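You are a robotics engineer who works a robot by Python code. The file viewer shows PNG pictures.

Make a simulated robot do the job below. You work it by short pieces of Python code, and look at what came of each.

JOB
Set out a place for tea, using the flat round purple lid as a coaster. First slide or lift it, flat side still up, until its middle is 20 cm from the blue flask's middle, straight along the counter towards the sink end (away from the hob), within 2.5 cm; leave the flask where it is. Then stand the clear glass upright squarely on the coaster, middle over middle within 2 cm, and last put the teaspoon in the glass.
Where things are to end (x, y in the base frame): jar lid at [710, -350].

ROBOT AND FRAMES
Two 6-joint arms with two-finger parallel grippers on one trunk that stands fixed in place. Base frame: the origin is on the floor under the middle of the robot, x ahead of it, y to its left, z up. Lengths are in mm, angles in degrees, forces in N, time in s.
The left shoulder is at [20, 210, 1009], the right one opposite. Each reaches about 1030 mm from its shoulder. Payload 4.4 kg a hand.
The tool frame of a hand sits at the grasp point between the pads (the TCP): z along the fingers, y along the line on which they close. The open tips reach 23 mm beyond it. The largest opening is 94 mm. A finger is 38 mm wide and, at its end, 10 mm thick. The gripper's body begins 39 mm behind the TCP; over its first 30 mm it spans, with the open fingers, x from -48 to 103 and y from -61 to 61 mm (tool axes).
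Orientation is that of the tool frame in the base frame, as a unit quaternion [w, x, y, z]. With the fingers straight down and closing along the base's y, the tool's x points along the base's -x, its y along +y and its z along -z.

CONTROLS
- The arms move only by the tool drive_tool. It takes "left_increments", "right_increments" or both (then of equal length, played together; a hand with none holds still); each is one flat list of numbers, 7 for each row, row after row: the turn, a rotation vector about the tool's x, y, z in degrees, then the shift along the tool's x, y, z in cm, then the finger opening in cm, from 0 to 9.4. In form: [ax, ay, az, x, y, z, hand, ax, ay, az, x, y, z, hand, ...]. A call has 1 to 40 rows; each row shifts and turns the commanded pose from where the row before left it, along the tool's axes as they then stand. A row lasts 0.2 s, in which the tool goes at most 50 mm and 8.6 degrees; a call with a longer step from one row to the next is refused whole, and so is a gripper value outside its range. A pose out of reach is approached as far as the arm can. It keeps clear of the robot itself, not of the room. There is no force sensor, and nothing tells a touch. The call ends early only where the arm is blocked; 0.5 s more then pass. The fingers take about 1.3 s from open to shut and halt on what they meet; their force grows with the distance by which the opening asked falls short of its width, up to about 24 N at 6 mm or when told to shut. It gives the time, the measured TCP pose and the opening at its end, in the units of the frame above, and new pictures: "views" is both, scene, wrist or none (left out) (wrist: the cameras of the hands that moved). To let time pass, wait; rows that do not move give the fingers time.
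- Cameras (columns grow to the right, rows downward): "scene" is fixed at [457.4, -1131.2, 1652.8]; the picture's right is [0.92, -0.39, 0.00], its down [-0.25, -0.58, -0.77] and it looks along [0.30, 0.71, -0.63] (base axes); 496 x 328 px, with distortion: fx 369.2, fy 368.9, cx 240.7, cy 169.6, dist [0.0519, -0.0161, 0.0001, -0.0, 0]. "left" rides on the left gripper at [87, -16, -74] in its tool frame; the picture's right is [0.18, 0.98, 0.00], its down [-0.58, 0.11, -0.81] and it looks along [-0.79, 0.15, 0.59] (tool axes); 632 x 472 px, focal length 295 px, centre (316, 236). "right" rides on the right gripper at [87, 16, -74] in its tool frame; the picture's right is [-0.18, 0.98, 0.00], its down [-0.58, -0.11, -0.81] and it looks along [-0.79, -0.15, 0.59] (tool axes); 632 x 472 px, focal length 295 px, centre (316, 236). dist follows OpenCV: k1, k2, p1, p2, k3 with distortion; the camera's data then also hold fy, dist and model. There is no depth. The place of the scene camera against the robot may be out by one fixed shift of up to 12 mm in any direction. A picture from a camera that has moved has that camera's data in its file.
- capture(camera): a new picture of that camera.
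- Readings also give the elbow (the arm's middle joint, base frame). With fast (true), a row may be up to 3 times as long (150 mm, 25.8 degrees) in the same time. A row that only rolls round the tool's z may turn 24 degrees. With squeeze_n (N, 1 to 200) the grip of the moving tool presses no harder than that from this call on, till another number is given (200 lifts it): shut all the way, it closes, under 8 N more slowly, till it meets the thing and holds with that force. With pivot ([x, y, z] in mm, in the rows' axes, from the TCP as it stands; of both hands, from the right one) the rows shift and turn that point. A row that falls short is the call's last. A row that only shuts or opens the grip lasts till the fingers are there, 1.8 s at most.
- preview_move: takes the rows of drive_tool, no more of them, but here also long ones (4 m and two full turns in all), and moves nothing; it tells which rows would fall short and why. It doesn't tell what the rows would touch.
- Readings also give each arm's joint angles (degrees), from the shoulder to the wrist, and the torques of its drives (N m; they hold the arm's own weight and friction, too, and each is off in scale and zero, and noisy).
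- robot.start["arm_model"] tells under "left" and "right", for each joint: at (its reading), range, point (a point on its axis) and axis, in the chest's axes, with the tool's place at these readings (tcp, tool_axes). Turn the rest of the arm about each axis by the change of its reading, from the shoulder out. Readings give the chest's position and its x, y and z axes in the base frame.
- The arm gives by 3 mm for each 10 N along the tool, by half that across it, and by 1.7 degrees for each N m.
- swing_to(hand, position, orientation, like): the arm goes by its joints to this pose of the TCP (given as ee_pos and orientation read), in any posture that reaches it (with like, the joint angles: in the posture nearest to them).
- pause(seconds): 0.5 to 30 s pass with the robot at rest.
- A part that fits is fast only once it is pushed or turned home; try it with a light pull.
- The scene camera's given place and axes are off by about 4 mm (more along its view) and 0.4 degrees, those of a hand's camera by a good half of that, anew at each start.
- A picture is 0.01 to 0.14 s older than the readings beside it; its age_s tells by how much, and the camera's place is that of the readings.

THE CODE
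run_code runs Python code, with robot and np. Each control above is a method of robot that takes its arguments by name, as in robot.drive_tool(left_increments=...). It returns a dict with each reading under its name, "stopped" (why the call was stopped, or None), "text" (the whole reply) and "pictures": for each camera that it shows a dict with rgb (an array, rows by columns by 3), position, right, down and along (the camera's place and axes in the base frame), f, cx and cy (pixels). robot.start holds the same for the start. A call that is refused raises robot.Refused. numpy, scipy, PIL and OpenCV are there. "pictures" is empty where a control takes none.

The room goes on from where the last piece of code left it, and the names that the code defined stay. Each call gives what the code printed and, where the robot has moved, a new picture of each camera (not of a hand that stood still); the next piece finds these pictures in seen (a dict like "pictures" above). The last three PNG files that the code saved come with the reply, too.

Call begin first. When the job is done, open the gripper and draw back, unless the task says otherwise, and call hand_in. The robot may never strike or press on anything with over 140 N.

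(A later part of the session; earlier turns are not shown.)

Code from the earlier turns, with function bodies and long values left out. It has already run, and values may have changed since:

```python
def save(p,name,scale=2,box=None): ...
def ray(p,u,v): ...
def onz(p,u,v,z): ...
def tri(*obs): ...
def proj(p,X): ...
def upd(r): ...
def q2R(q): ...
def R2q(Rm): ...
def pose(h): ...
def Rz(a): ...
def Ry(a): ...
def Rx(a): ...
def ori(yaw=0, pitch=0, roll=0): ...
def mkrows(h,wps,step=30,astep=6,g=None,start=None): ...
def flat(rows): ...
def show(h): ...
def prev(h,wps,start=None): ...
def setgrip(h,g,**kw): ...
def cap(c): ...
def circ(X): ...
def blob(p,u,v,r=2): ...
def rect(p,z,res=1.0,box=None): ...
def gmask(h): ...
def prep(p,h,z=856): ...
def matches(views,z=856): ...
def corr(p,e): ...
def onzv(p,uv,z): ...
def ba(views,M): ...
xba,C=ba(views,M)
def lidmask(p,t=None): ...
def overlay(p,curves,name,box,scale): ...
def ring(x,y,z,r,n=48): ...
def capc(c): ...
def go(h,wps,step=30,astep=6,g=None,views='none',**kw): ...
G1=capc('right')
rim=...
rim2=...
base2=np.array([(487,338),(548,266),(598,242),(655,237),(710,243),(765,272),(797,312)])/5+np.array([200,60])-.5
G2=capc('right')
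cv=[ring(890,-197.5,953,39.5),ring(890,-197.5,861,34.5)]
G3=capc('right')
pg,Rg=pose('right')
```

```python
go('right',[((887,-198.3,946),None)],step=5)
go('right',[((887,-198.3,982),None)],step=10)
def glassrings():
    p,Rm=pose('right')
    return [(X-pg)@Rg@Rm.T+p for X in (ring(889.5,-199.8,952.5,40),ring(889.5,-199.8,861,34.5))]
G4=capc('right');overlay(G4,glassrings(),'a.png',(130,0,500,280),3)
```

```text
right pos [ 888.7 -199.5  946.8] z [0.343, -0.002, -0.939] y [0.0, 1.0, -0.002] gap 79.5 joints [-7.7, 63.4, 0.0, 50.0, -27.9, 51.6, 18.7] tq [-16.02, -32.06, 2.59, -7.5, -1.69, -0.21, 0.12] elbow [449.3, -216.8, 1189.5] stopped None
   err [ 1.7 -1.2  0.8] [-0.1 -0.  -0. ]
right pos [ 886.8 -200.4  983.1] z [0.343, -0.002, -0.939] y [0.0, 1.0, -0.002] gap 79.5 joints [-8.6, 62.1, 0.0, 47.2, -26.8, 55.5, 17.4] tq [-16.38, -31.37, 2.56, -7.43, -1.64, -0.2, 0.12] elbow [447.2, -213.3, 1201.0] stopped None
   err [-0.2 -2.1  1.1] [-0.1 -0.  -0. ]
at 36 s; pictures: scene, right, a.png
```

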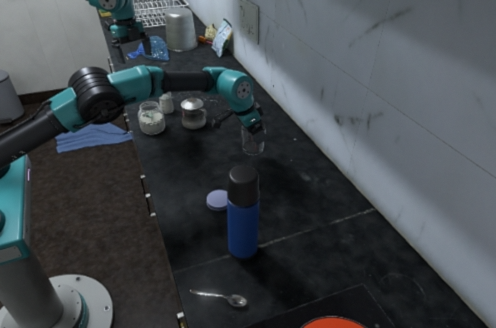

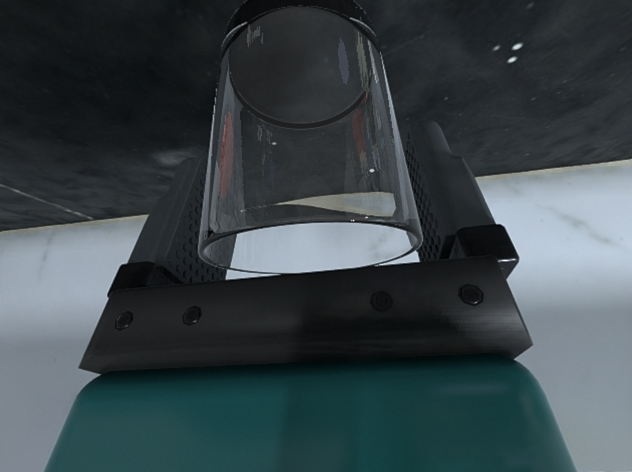

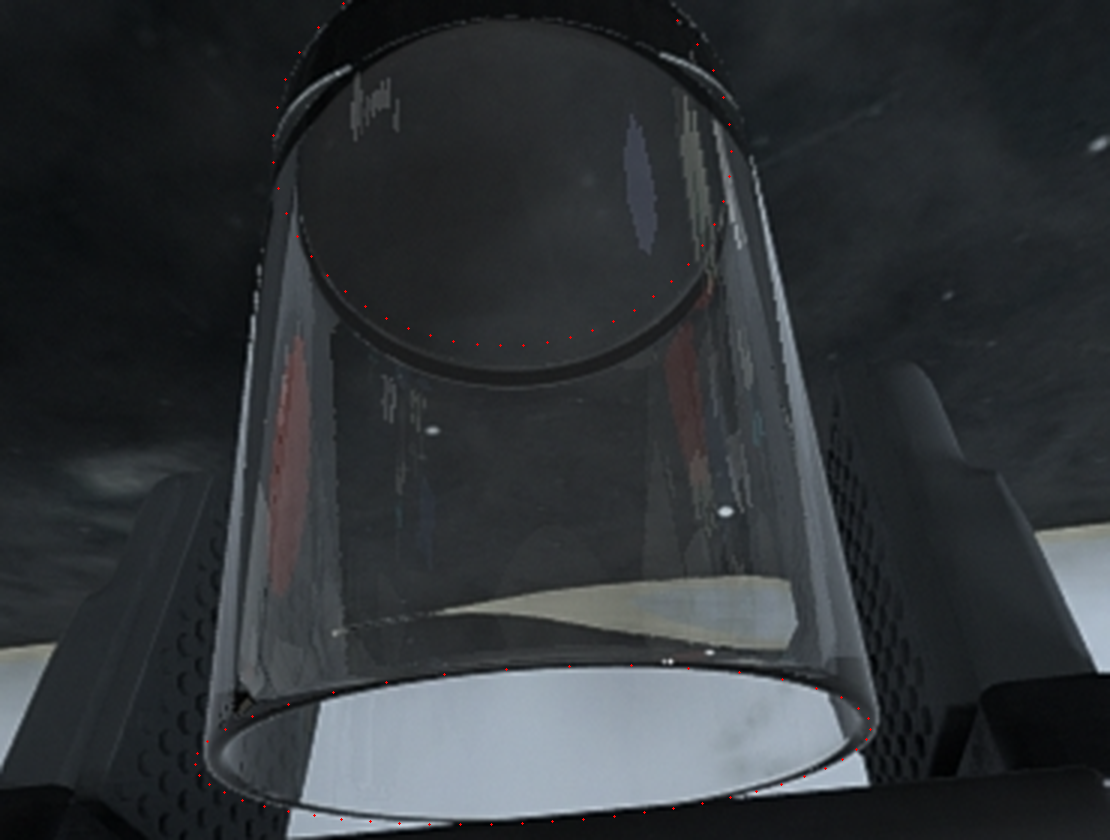

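```python
go('right',[((707,-349,982),None)],step=15)
go('right',[((707,-349,962),None)],step=8)
prev('left',[((660,-60,1080),ori(-70,10))])
go('left',[((640,40,1150),ori(-70,10)),((660,-70,1070),ori(-70,10))],step=25)
pl=capc('left');pr=capc('right')
lidc=[ring(709.5,-350,874,37),ring(709.5,-350,860,38)]
print([X.mean(0) for X in glassrings()])
overlay(pr,glassrings()+lidc,'a.png',(130,0,500,280),3);overlay(pl,glassrings()+lidc,'b.png',(200,90,400,280),5)
```

```text
right pos [ 706.2 -351.3  981.4] z [0.343, -0.002, -0.939] y [0.0, 1.0, -0.002] gap 79.5 joints [2.4, 34.3, 0.0, 97.4, -36.3, 31.5, 22.5] tq [-12.09, -23.62, 3.01, -6.73, -1.46, -0.24, 0.13] elbow [319.0, -346.7, 1344.3] stopped None
   err [-0.8 -2.3 -0.6] [-0.1 -0.  -0. ]
right pos [ 706.4 -348.7  961.4] z [0.343, -0.002, -0.939] y [0.0, 1.0, -0.002] gap 79.5 joints [3.2, 35.5, 0.0, 98.7, -38.7, 29.2, 24.7] tq [-11.83, -24.65, 2.95, -5.83, -1.43, -0.29, 0.15] elbow [323.5, -347.7, 1338.5] stopped None
   err [-0.6  0.3 -0.6] [-0.1 -0.  -0. ]
every row is in reach
left pos [ 661.7  -68.1 1067.6] z [0.059, -0.156, -0.986] y [0.939, 0.343, 0.002] gap 93.8 joints [-32.2, 45.8, 0.0, 78.6, -13.0, 59.2, -31.4] tq [-13.05, -33.58, 1.26, -8.15, -1.4, -0.22, 0.05] elbow [327.4, 129.9, 1354.5] stopped None
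   err [ 1.7  1.9 -2.4] [0.4 0.  0. ]
[array([ 709.2, -348.8,  977.8]), array([ 709.2, -348.7,  886.3])]
at 43 s; pictures: scene, right, left, a.png, b.png
```

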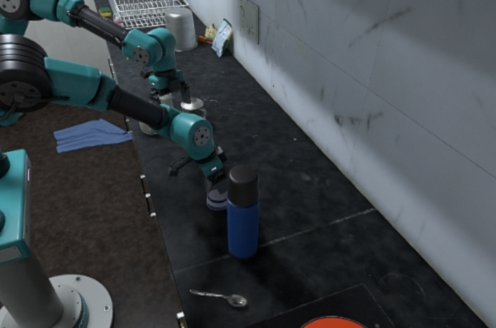

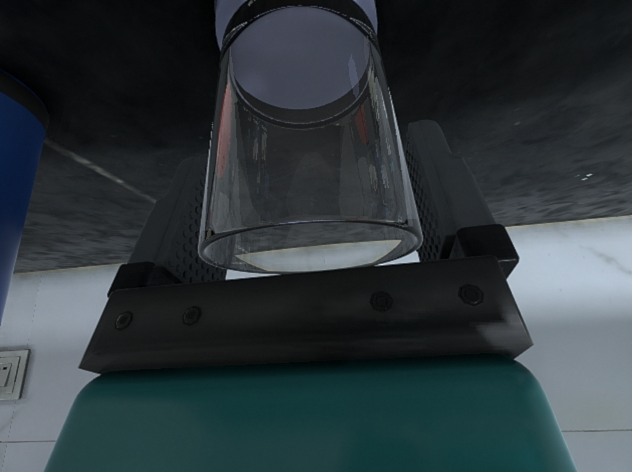

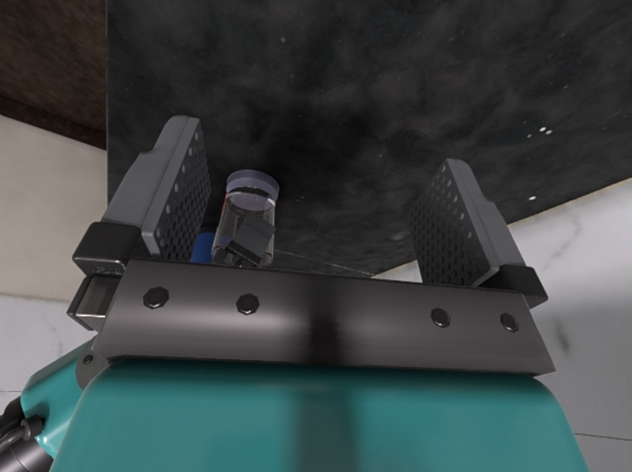

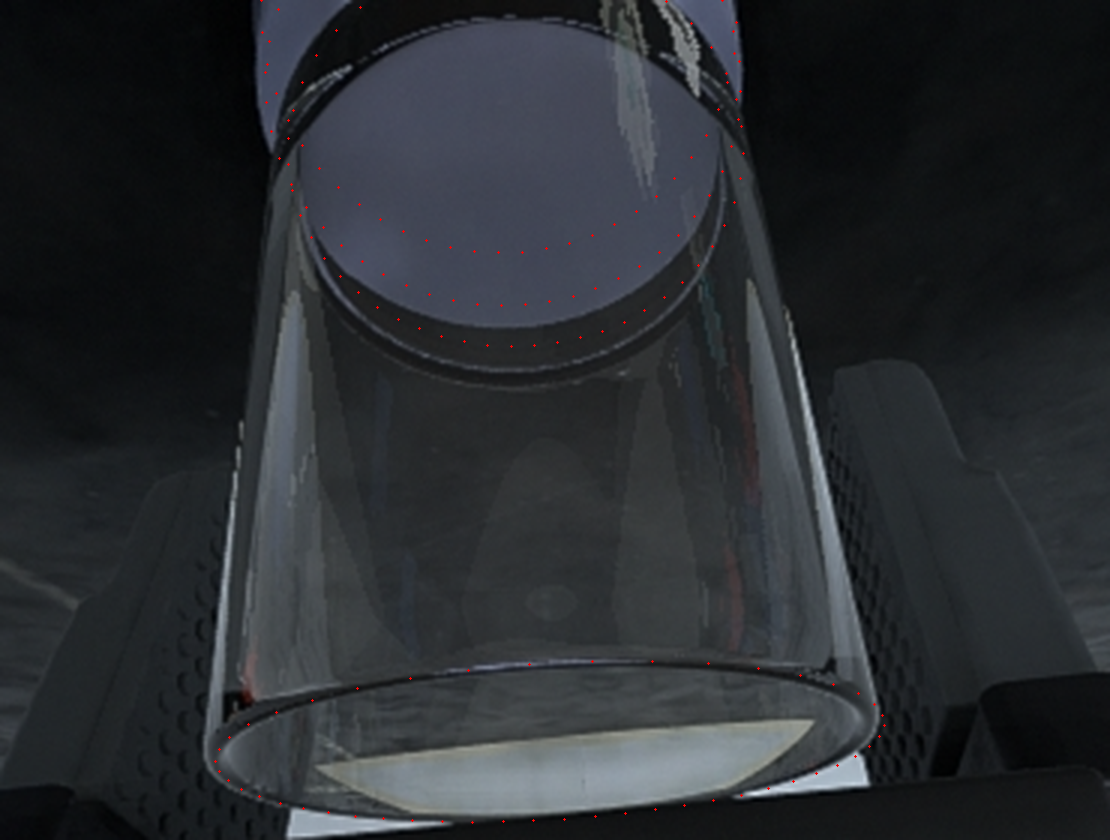

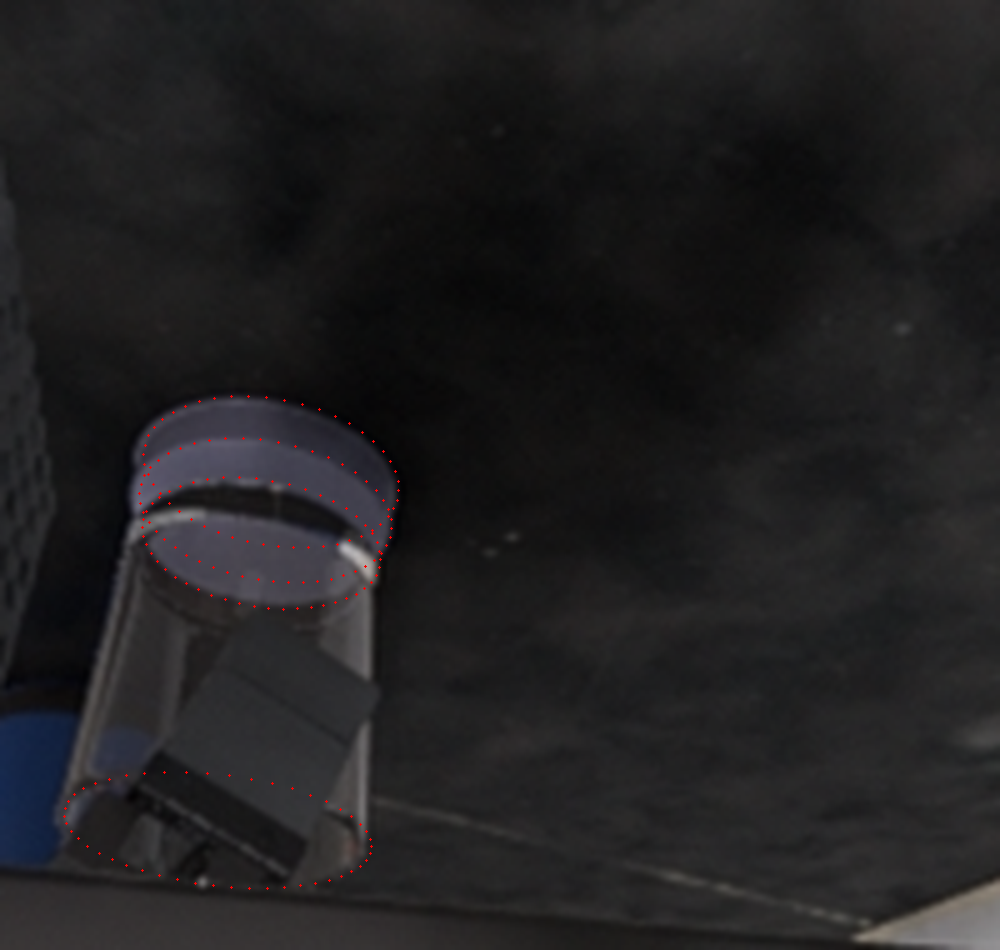

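```python
go('right',[((707,-350,954),None)],step=3)
go('right',[((707,-350,951),None)],step=1.5)
go('right',[((707,-350,949),None)],step=1)
pl=capc('left');overlay(pl,[],'b.png',(200,150,320,280),7)
```

```text
right pos [ 707.9 -350.3  954. ] z [0.343, -0.004, -0.939] y [0.001, 1.0, -0.004] gap 79.5 joints [3.5, 36.0, 0.0, 99.0, -39.5, 28.4, 25.3] tq [-12.46, -24.93, 2.84, -5.78, -1.39, -0.31, 0.15] elbow [327.9, -348.5, 1333.8] stopped None
   err [ 0.9 -0.3  0. ] [-0.2 -0.  -0. ]
right pos [ 706.8 -349.6  950.8] z [0.343, -0.002, -0.939] y [0.0, 1.0, -0.002] gap 79.5 joints [3.7, 36.3, 0.0, 99.1, -39.8, 28.1, 25.6] tq [-12.1, -24.51, 2.97, -6.06, -1.38, -0.28, 0.17] elbow [329.8, -347.9, 1332.6] stopped None
   err [-0.2  0.4 -0.2] [-0.1 -0.  -0. ]
right pos [ 706.9 -349.5  950.5] z [0.343, -0.004, -0.939] y [0.001, 1.0, -0.004] gap 79.5 joints [3.7, 36.3, 0.0, 99.1, -39.9, 28.1, 25.7] tq [-11.4, -23.3, 2.68, -5.88, -1.26, -0.06, 0.14] elbow [329.8, -347.9, 1332.6] stopped None
   err [-0.1  0.5  1.5] [-0.2 -0.  -0. ]
at 45 s; pictures: scene, right, b.png
```

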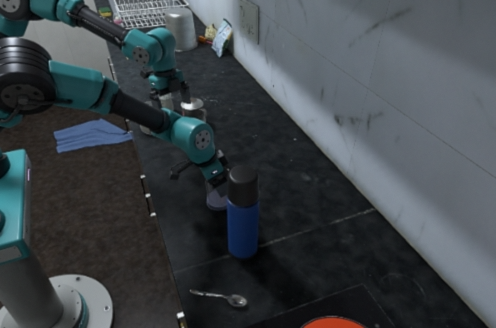

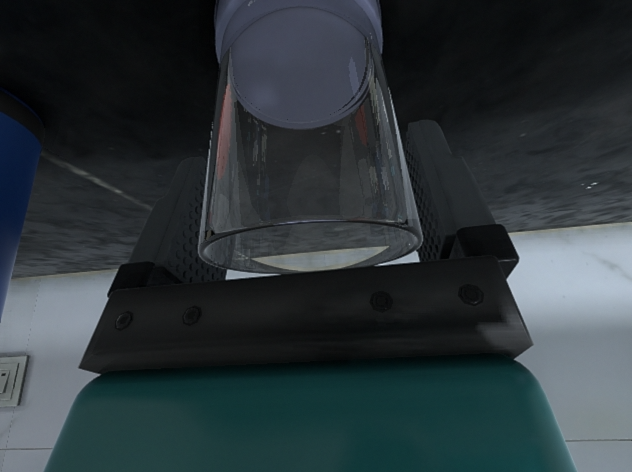

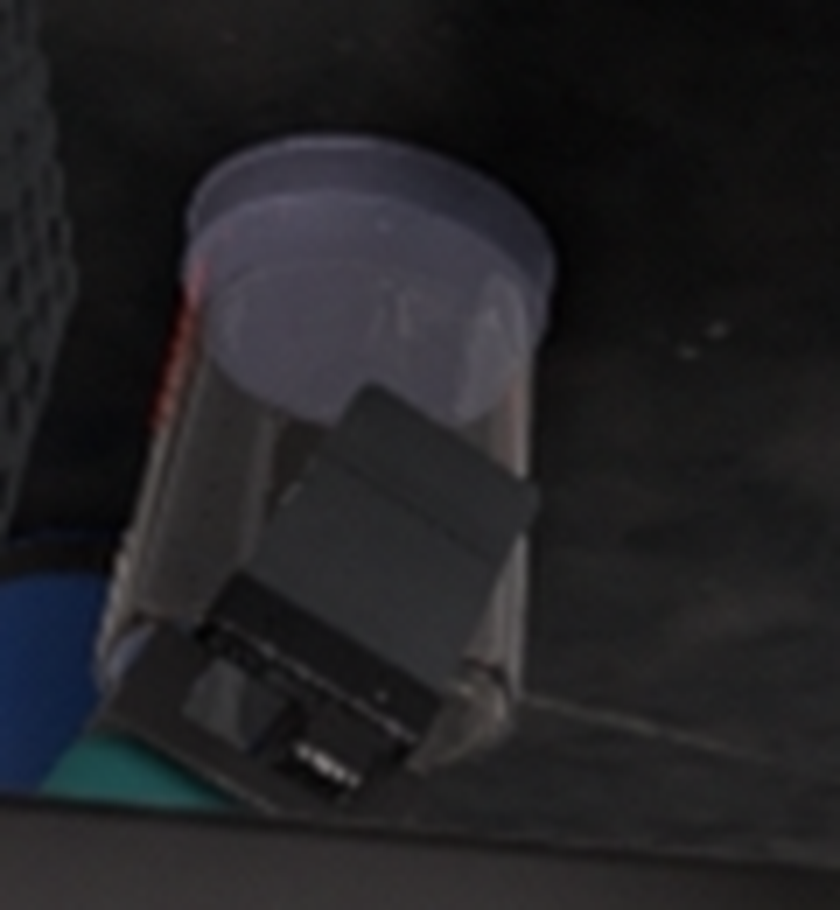

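```python
go('right',[((707,-350,950),None)],step=1)
setgrip('right',9.4)
go('right',[((705,-350,1010),None)],step=10)
go('right',[((640,-350,1060),ori(0,0))],step=20)
pl=capc('left');pr=capc('right')
gl=[ring(709.5,-350,966.5,40),ring(709.5,-350,875,34.5)]
overlay(pr,gl+lidc,'a.png',(200,0,500,280),3);overlay(pl,gl+lidc,'b.png',(200,150,320,280),7)
```

```text
right pos [ 706.9 -349.5  950.5] z [0.343, -0.004, -0.939] y [0.001, 1.0, -0.004] gap 79.5 joints [3.7, 36.3, 0.0, 99.1, -40.0, 28.1, 25.8] tq [-11.16, -24.15, 3.07, -5.42, -1.12, -0.16, 0.21] elbow [329.8, -347.9, 1332.6] stopped None
   err [-0.1  0.5  0.5] [-0.2 -0.  -0. ]
right pos [ 706.9 -349.5  950.5] z [0.343, -0.004, -0.939] y [0.001, 1.0, -0.004] gap 93.9 joints [3.7, 36.3, 0.0, 99.1, -40.0, 28.1, 25.8] tq [-11.34, -23.32, 2.8, -5.33, -0.97, -0.19, 0.11] elbow [329.8, -347.9, 1332.6] stopped None
right pos [ 705.1 -349.3 1011.8] z [0.343, -0.004, -0.939] y [0.001, 1.0, -0.004] gap 93.9 joints [1.3, 32.4, 0.0, 95.9, -33.8, 34.8, 20.4] tq [-11.08, -22.33, 2.58, -5.69, -1.14, -0.11, 0.15] elbow [303.6, -342.3, 1359.9] stopped None
   err [0.1 0.7 1.8] [-0.2 -0.  -0. ]
right pos [ 639.8 -347.8 1061. ] z [0.002, -0.002, -1.0] y [0.002, 1.0, -0.002] gap 93.9 joints [-1.2, 29.0, 0.0, 91.1, -22.9, 62.2, 12.5] tq [-10.31, -20.39, 2.97, -6.03, -1.16, 0.14, 0.13] elbow [281.9, -338.9, 1375.3] stopped None
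   err [-0.2  2.2  1. ] [-0.1 -0.1 -0.1]
at 49 s; pictures: scene, right, a.png, b.png
```

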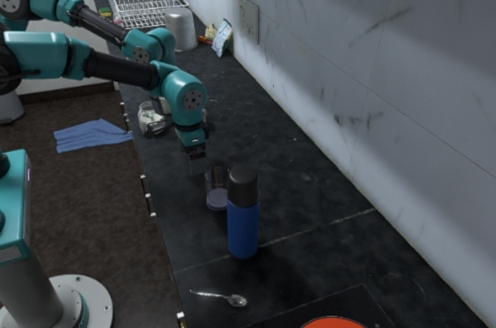

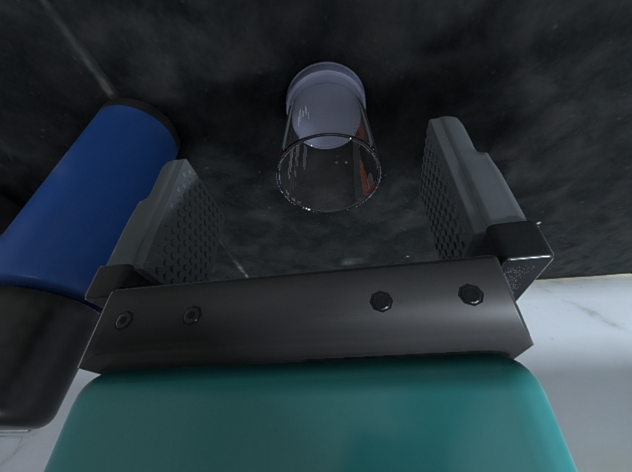

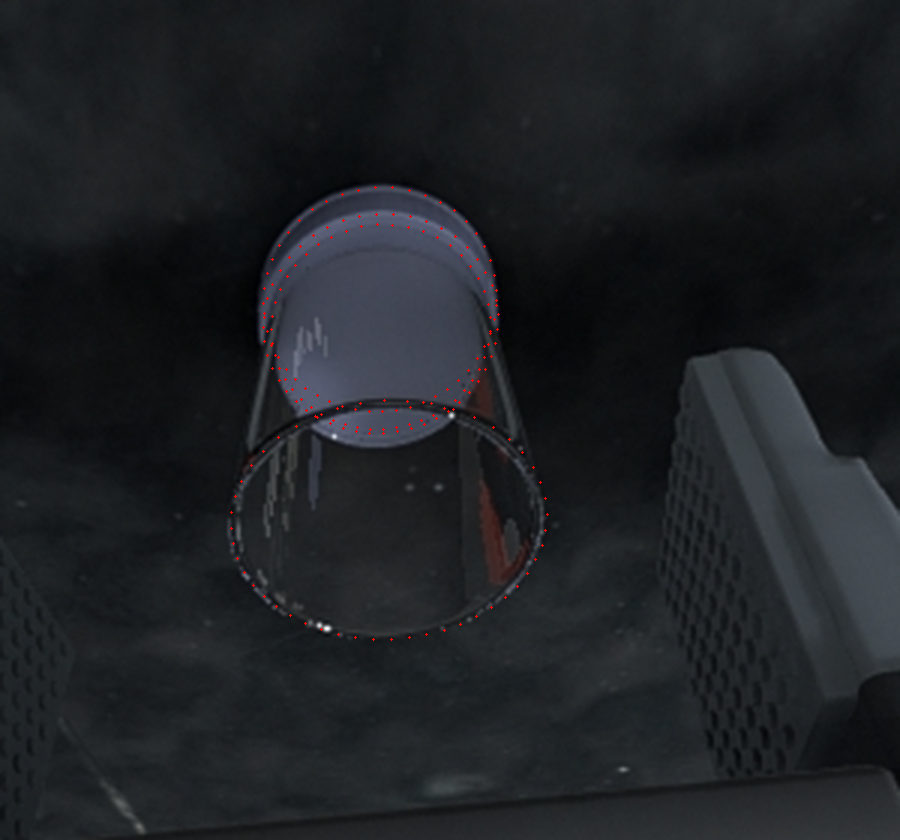

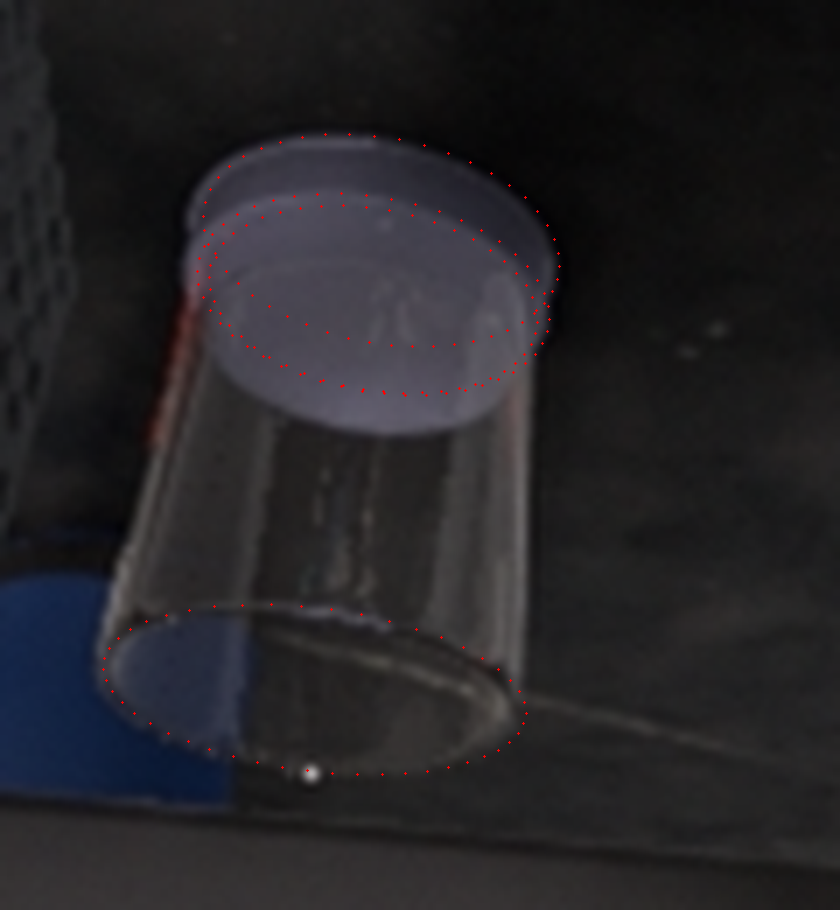

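```python
wp=[((520,-380,1080),ori(-10,0)),((520,-600,1000),ori(-38,-10))]
prev('right',wp)
go('right',wp,step=25)
S1=capc('right')
go('right',[((520,-690,950),ori(20,0))],step=25)
S2=capc('right')
go('right',[((540,-570,950),ori(-80,0))],step=25)
S3=capc('right')
save(S1,'a.png',3,(100,0,520,280));save(S2,'b.png',3,(100,0,520,280));save(S3,'c.png',3,(100,0,520,280))
```

```text
every row is in reach
right pos [ 520.2 -600.9 1000.9] z [-0.139, 0.109, -0.984] y [0.615, 0.788, 0.0] gap 93.9 joints [25.7, 27.4, 0.0, 87.3, -17.2, 67.5, 20.6] tq [-9.75, -23.76, 2.98, -5.07, -1.18, 0.21, 0.17] elbow [247.4, -447.1, 1343.8] stopped None
   err [ 0.2 -0.9  0.9] [0.1 0.1 0. ]
right pos [ 518.8 -689.5  952.1] z [-0.005, -0.005, -1.0] y [-0.337, 0.941, -0.003] gap 93.9 joints [33.5, 31.4, 0.0, 84.2, -20.8, 54.7, -42.4] tq [-8.79, -26.09, 3.07, -5.34, -1.28, 0.03, 0.24] elbow [252.2, -482.6, 1311.9] stopped None
   err [-1.2  0.5  2.1] [-0.3  0.3 -0.3]
right pos [ 538.7 -568.5  950.6] z [-0.002, -0.006, -1.0] y [0.986, 0.168, -0.003] gap 93.9 joints [23.5, 27.7, 0.0, 98.3, -25.2, 48.6, 72.6] tq [-8.85, -22.85, 2.97, -5.26, -0.97, 0.15, 0.14] elbow [251.0, -438.7, 1343.8] stopped None
   err [-1.3  1.5  0.6] [-0.3  0.1 -0.3]
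at 59 s; pictures: scene, right, a.png, b.png, c.png
```

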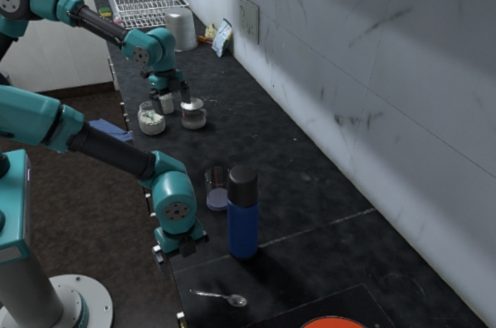

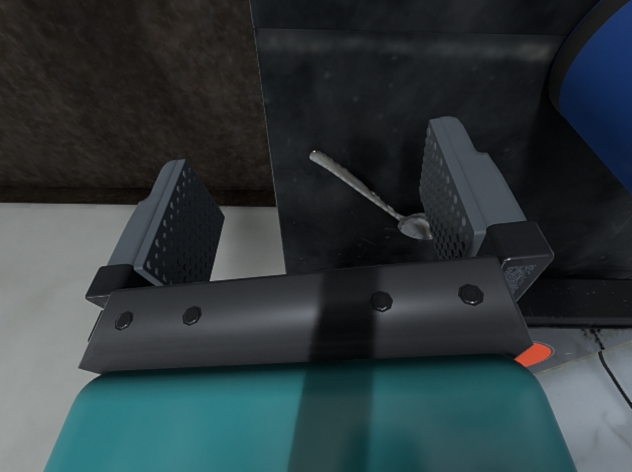

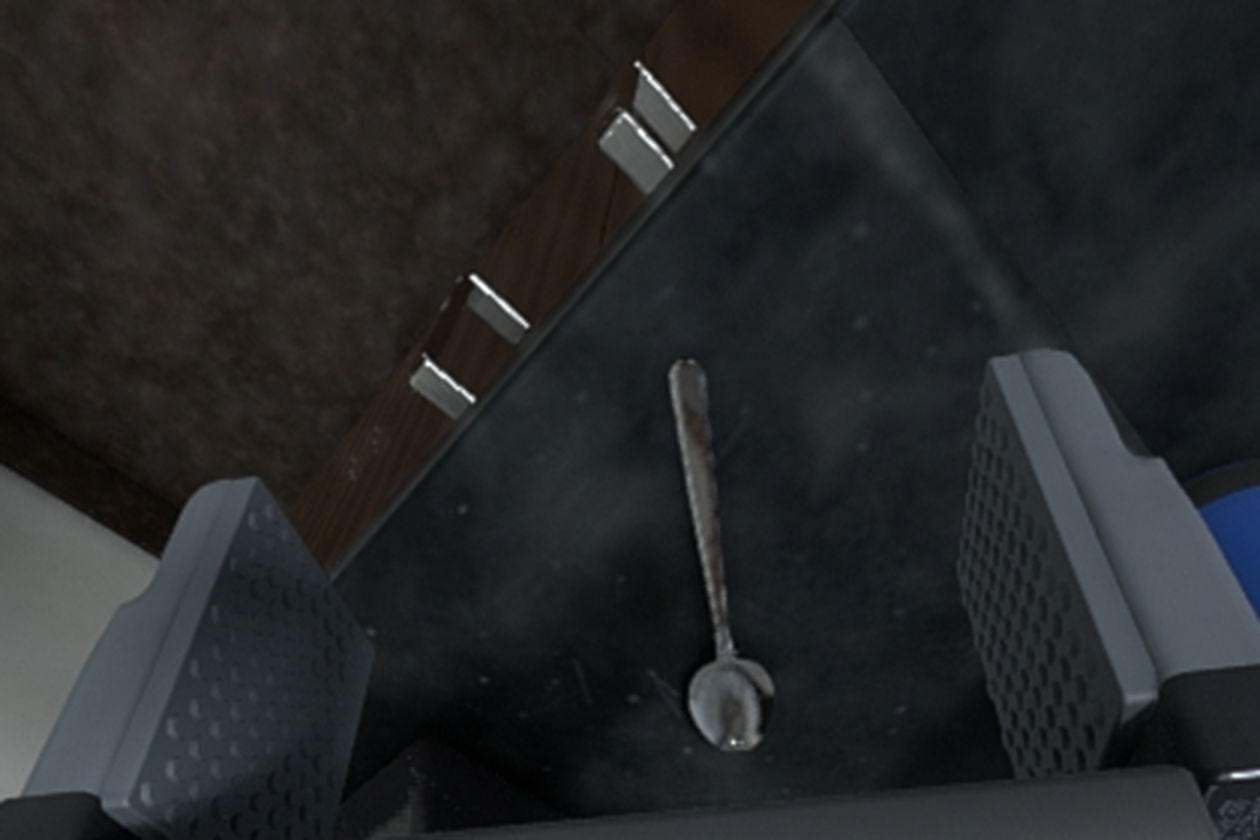

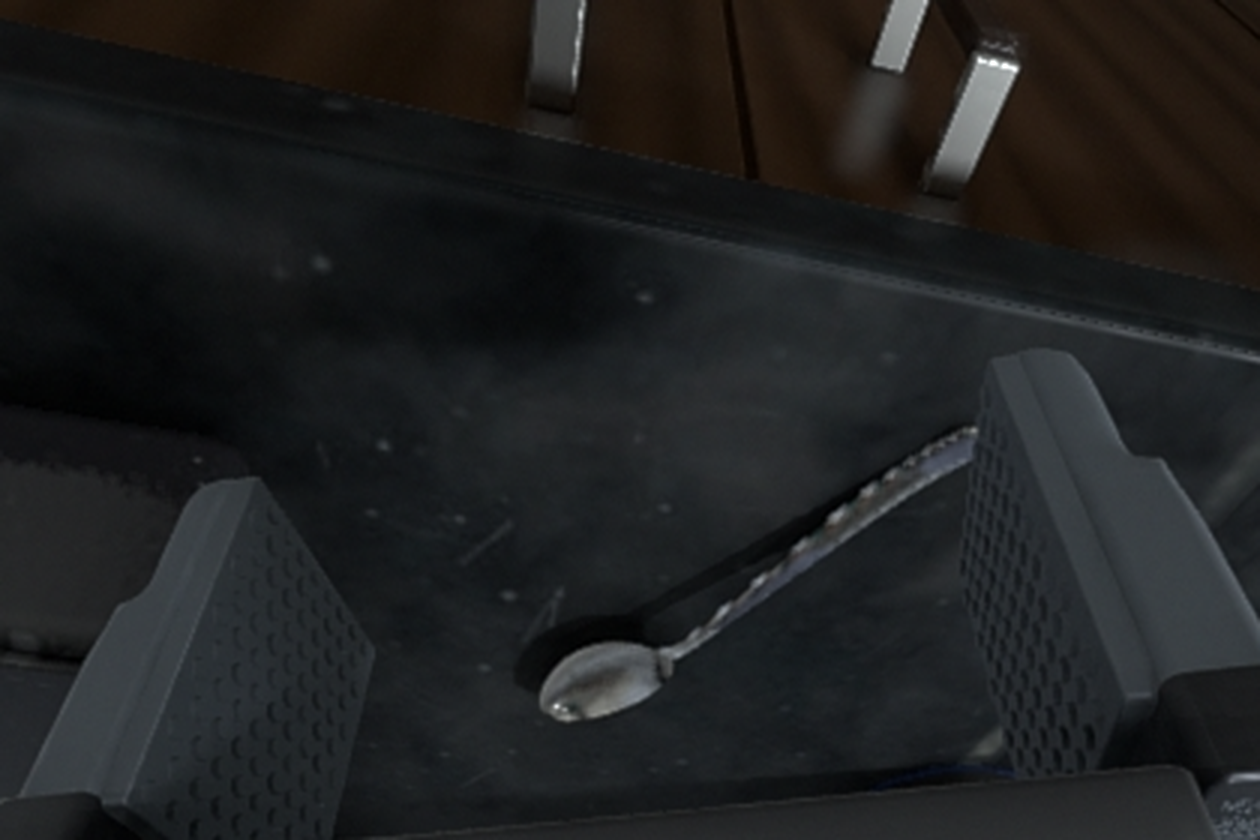

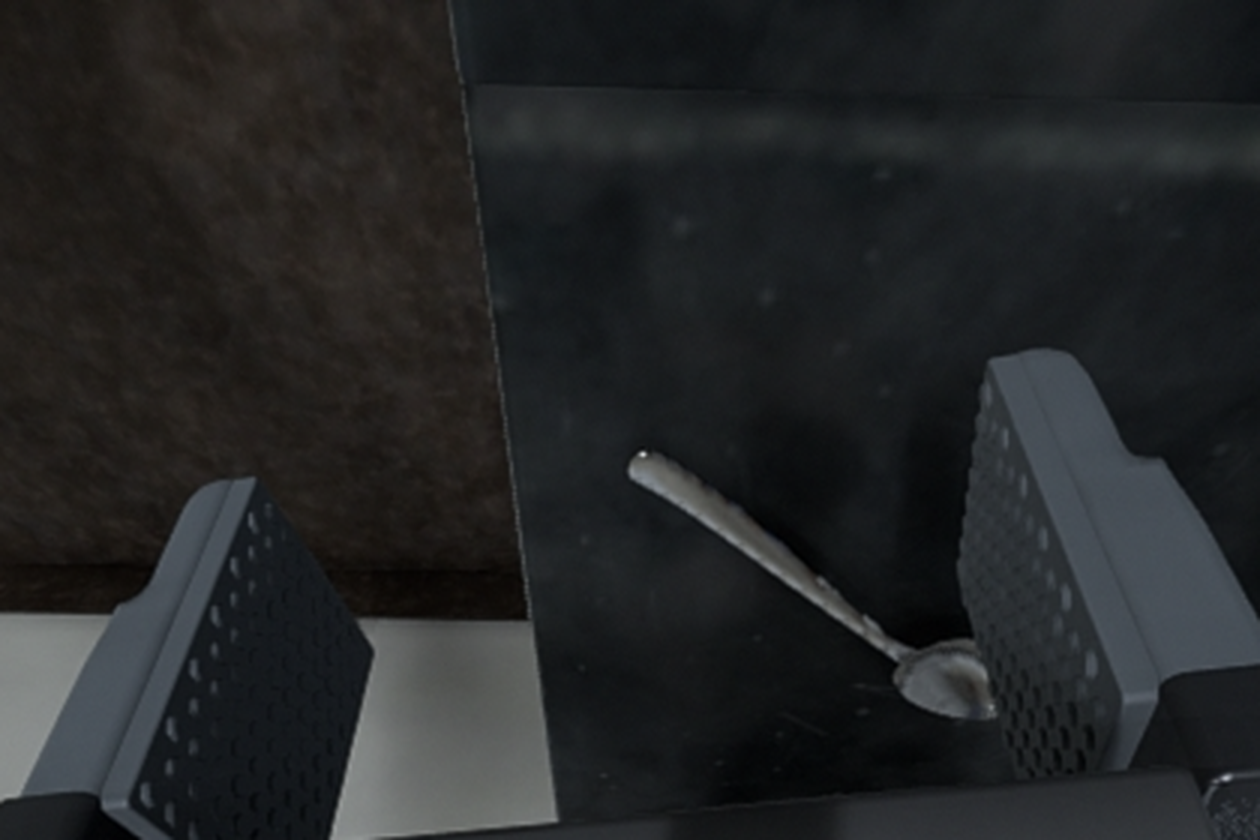

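```python
def px(p,u,v): return (p,u/3+100-.5,v/3-.5)
end=tri(px(S1,686,360),px(S3,633,460));print('end',end)
neck=tri(px(S1,727,655),px(S2,667,655),px(S3,903,656));print('neck',neck)
tip=tri(px(S1,739,750),px(S2,547,712));print('tip',tip)
print('specks',tri(px(S1,462,509),px(S2,645,296),px(S3,584,541)),tri(px(S1,860,230),px(S3,682,226)),tri(px(S1,861,322),px(S3,768,296)),tri(px(S1,687,750),px(S2,509,595)))
e=end[0];n=neck[0];d=(n-e)[:2];d/=np.linalg.norm(d);print('yaw',np.degrees(np.arctan2(d[1],d[0])))
nn=np.array([-d[1],d[0],0]);d3=np.r_[d,0]
def onplane(p,u,v):
    o,r=ray(p,u,v);X=o+r*((e-o)@nn)/(r@nn);return np.array([(X-e)@d3,X[2]])
print([onplane(*px(S2,u,v)) for u,v in [(970,444),(920,468),(870,502),(820,540),(770,578),(720,620),(680,650),(547,712)]])
print([onplane(*px(S3,u,v)) for u,v in [(650,470),(700,501),(750,536),(800,574),(850,616),(890,647)]])
print('edge',onz(*px(S3,490,280),860),onz(*px(S3,545,700),860))
print('hob',onz(*px(S1,415,742),860),onz(*px(S1,580,820),860))
print('width',np.linalg.norm(onz(*px(S1,672,400),863)-onz(*px(S1,708,398),863)),np.linalg.norm(onz(*px(S1,687,700),868)-onz(*px(S1,775,695),868)))
```

```text
end (array([ 538. , -608.9,  864.4]), [0.2, 0.2])
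neck (array([ 609. , -666.2,  874.8]), [0.6, 0.4, 0.6])
tip (array([ 646.2, -696.3,  870.7]), [0.3, 0.3])
specks (array([ 525.6, -684.7,  835.5]), [15.9, 7.8, 18.7]) (array([ 548.4, -560.3,  860.5]), [0.2, 0.2]) (array([ 565.1, -573.6,  860.7]), [0.1, 0.1]) (array([ 633.6, -714.2,  851.8]), [11.5, 11.5])
yaw -38.88758571531475
[array([  3.6, 864. ]), array([ 15.3, 862.2]), array([ 28.5, 863.5]), array([ 42.7, 866.1]), array([ 57.7, 868.9]), array([ 73.7, 873.2]), array([ 87.2, 875.6]), array([139. , 870.4])]
[array([  4.6, 864.2]), array([ 19.5, 864. ]), array([ 35.3, 865.3]), array([ 52.2, 867.9]), array([ 69.8, 872.2]), array([ 85. , 874.8])]
edge [ 511.8 -569.8  860. ] [ 507.2 -704.   860. ]
hob [ 563.2 -785.2  860. ] [ 637.6 -778.3  860. ]
width 9.56494058337266 30.04217609449287
at 59 s; pictures: none, as the robot has not moved
```

```python
gp=e+9*d3
go('right',[((gp[0],gp[1],940),ori(-39,0))],step=20,g=3.0)
go('right',[((gp[0],gp[1],900),None)],step=10)
for yaw in (60,75,90,110):
    print(yaw);prev('right',[((545,-600,1000),None),((520,-420,1100),ori(0,-10)),((600,-360,1130),ori(yaw,-30)),((709,-360,1130),ori(yaw,-70)),((709,-360,1005),ori(yaw,-65))])
S4=capc('right')
line=np.array([e+s*d3+np.array([0,0,-1.4]) for s in range(0,40,3)])
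p,Rm=pose('right')
overlay(S4,[line],'a.png',(200,40,440,280),4)
```

```text
right pos [ 544.5 -614.   941.9] z [0.004, -0.001, -1.0] y [0.63, 0.777, 0.001] gap 40.7 joints [27.2, 30.6, 0.0, 91.8, -23.3, 50.5, 25.7] tq [-9.95, -24.84, 2.63, -5.14, -1.21, 0.04, 0.17] elbow [262.6, -457.4, 1323.9] stopped None
   err [-0.5  0.6  1.9] [-0.1 -0.2 -0. ]
right pos [ 544.5 -614.6  901.7] z [0.004, -0.001, -1.0] y [0.63, 0.777, 0.001] gap 30.1 joints [28.3, 33.3, 0.0, 93.3, -24.8, 46.3, 26.8] tq [-9.38, -25.22, 2.84, -4.75, -1.14, 0.06, 0.2] elbow [276.1, -468.3, 1305.4] stopped None
   err [-0.5 -0.   1.7] [-0.1 -0.2 -0. ]
60
right hand would fall short: row 5 (row 5: joint 5 at its end (1 is at the shoulder); short by 12.0 mm and 4.0 degrees; another posture of the arm reaches the last pose)
75
every row is in reach
90
every row is in reach
110
every row is in reach
at 62 s; pictures: scene, right, a.png
```

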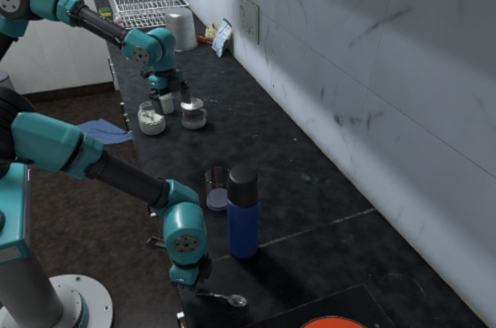

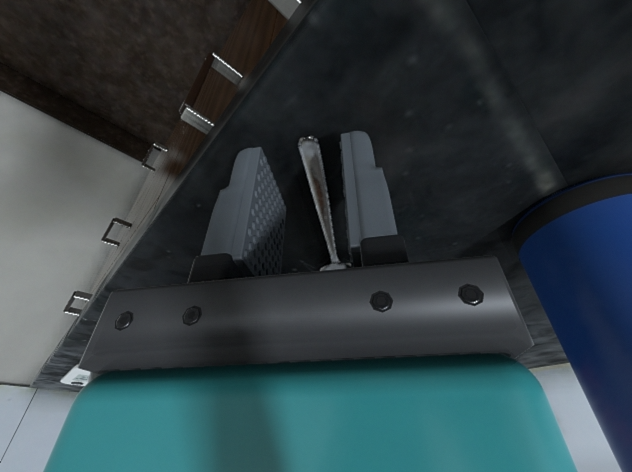

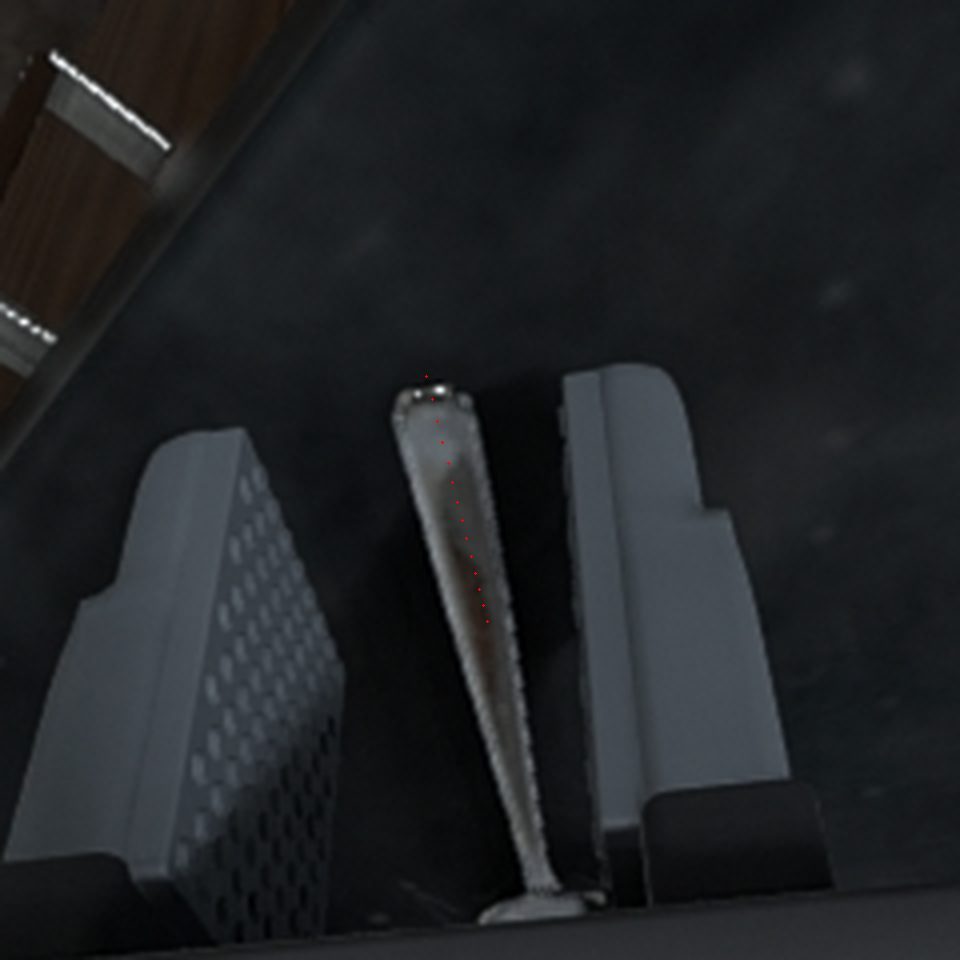

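```python
gp=e+11*d3
go('right',[((gp[0],gp[1],886),None)],step=5)
for z in (884,882.5,881.5,880.5):
    go('right',[((gp[0],gp[1],z),None)],step=2)
```

```text
right pos [ 545.8 -615.3  887.7] z [0.004, -0.001, -1.0] y [0.63, 0.777, 0.001] gap 30.1 joints [28.8, 34.5, 0.0, 93.1, -25.2, 45.2, 26.9] tq [-9.35, -24.62, 2.55, -4.48, -1.05, 0.08, 0.18] elbow [279.7, -469.1, 1301.0] stopped None
   err [-0.8  0.5  1.7] [-0.1 -0.2 -0. ]
right pos [ 546.8 -615.8  885.7] z [0.004, -0.001, -1.0] y [0.63, 0.777, 0.001] gap 30.1 joints [28.9, 34.7, 0.0, 93.2, -25.2, 44.9, 27.0] tq [-9.33, -25.4, 2.73, -4.51, -1.1, 0.07, 0.17] elbow [283.9, -470.6, 1297.6] stopped None
   err [0.2 0.  1.7] [-0.1 -0.2 -0. ]
right pos [ 546.7 -616.3  884.4] z [0.004, -0.001, -1.0] y [0.63, 0.777, 0.001] gap 30.1 joints [28.9, 34.8, 0.0, 93.2, -25.3, 44.8, 27.0] tq [-9.48, -25.13, 2.89, -4.44, -1.08, 0.04, 0.2] elbow [283.5, -469.7, 1296.3] stopped None
   err [ 0.1 -0.5  1.9] [-0.1 -0.2 -0. ]
right pos [ 546.7 -614.5  883.6] z [0.004, -0.001, -1.0] y [0.63, 0.777, 0.001] gap 30.1 joints [28.9, 34.8, 0.0, 93.2, -25.3, 44.7, 27.1] tq [-9.17, -25.11, 2.97, -4.34, -1.11, 0.05, 0.14] elbow [283.1, -470.5, 1294.6] stopped None
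   err [0.1 1.3 2.1] [-0.1 -0.2 -0. ]
right pos [ 546.2 -617.1  882.9] z [0.004, -0.001, -1.0] y [0.63, 0.777, 0.001] gap 30.1 joints [28.9, 34.9, 0.0, 93.2, -25.3, 44.7, 27.0] tq [-9.15, -24.71, 2.63, -4.75, -0.88, 0.18, 0.09] elbow [283.1, -470.5, 1294.6] stopped None
   err [-0.4 -1.3  2.4] [-0.1 -0.2 -0. ]
at 65 s; pictures: scene, right
```

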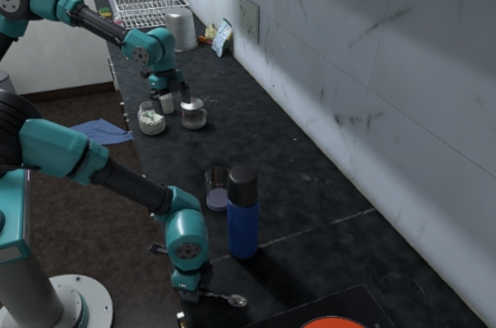

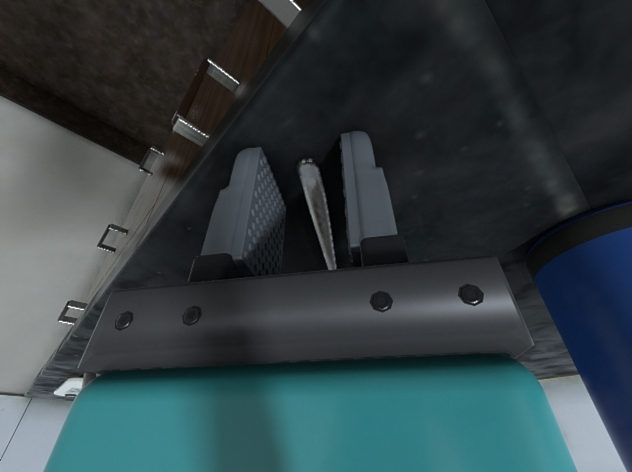

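```python
setgrip('right',0,squeeze_n=20)
upd(robot.pause(seconds=0.5));show('right')
ps,Rs=pose('right')
S5=capc('right');save(S5,'a.png',4,(200,60,440,290))
go('right',[((gp[0],gp[1],886),None)],step=2)
go('right',[((gp[0],gp[1],900),None)],step=5)
S6=capc('right');save(S6,'b.png',4,(200,60,440,290))
save(cap('scene'),'c.png',7,(150,230,290,328))
```

```text
right pos [ 546.3 -617.1  883. ] z [-0.002, -0.006, -1.0] y [0.63, 0.777, -0.006] gap 8.6 joints [28.9, 34.9, 0.0, 93.3, -25.7, 44.8, 27.5] tq [-8.73, -23.27, 2.96, -3.74, -0.97, 0.14, 0.18] elbow [280.9, -471.4, 1297.9] stopped None
right pos [ 546.3 -617.1  882.9] z [-0.001, -0.004, -1.0] y [0.63, 0.777, -0.004] gap 8.6 joints [28.9, 34.9, 0.0, 93.2, -25.5, 44.8, 27.4] tq [-8.45, -24.02, 2.78, -4.15, -0.69, 0.22, 0.13] elbow [280.9, -471.4, 1297.9] stopped None
right pos [ 545.7 -615.7  887.2] z [0.002, -0.005, -1.0] y [0.631, 0.775, -0.002] gap 8.6 joints [28.8, 34.4, 0.0, 93.4, -25.4, 44.8, 27.3] tq [-9.39, -24.5, 3.07, -4.81, -0.87, 0.15, 0.11] elbow [279.8, -468.6, 1298.1] stopped None
   err [-0.9  0.1  1.2] [-0.3 -0.1 -0.2]
right pos [ 545.7 -614.6  901.2] z [0.003, -0.003, -1.0] y [0.631, 0.775, -0.001] gap 8.6 joints [28.4, 33.4, 0.0, 93.0, -24.8, 46.3, 26.8] tq [-9.58, -24.73, 2.94, -4.3, -1.19, 0.09, 0.19] elbow [277.1, -467.9, 1307.7] stopped None
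   err [-0.9  1.2  1.2] [-0.2 -0.2 -0.2]
at 69 s; pictures: scene, right, a.png, b.png, c.png
```

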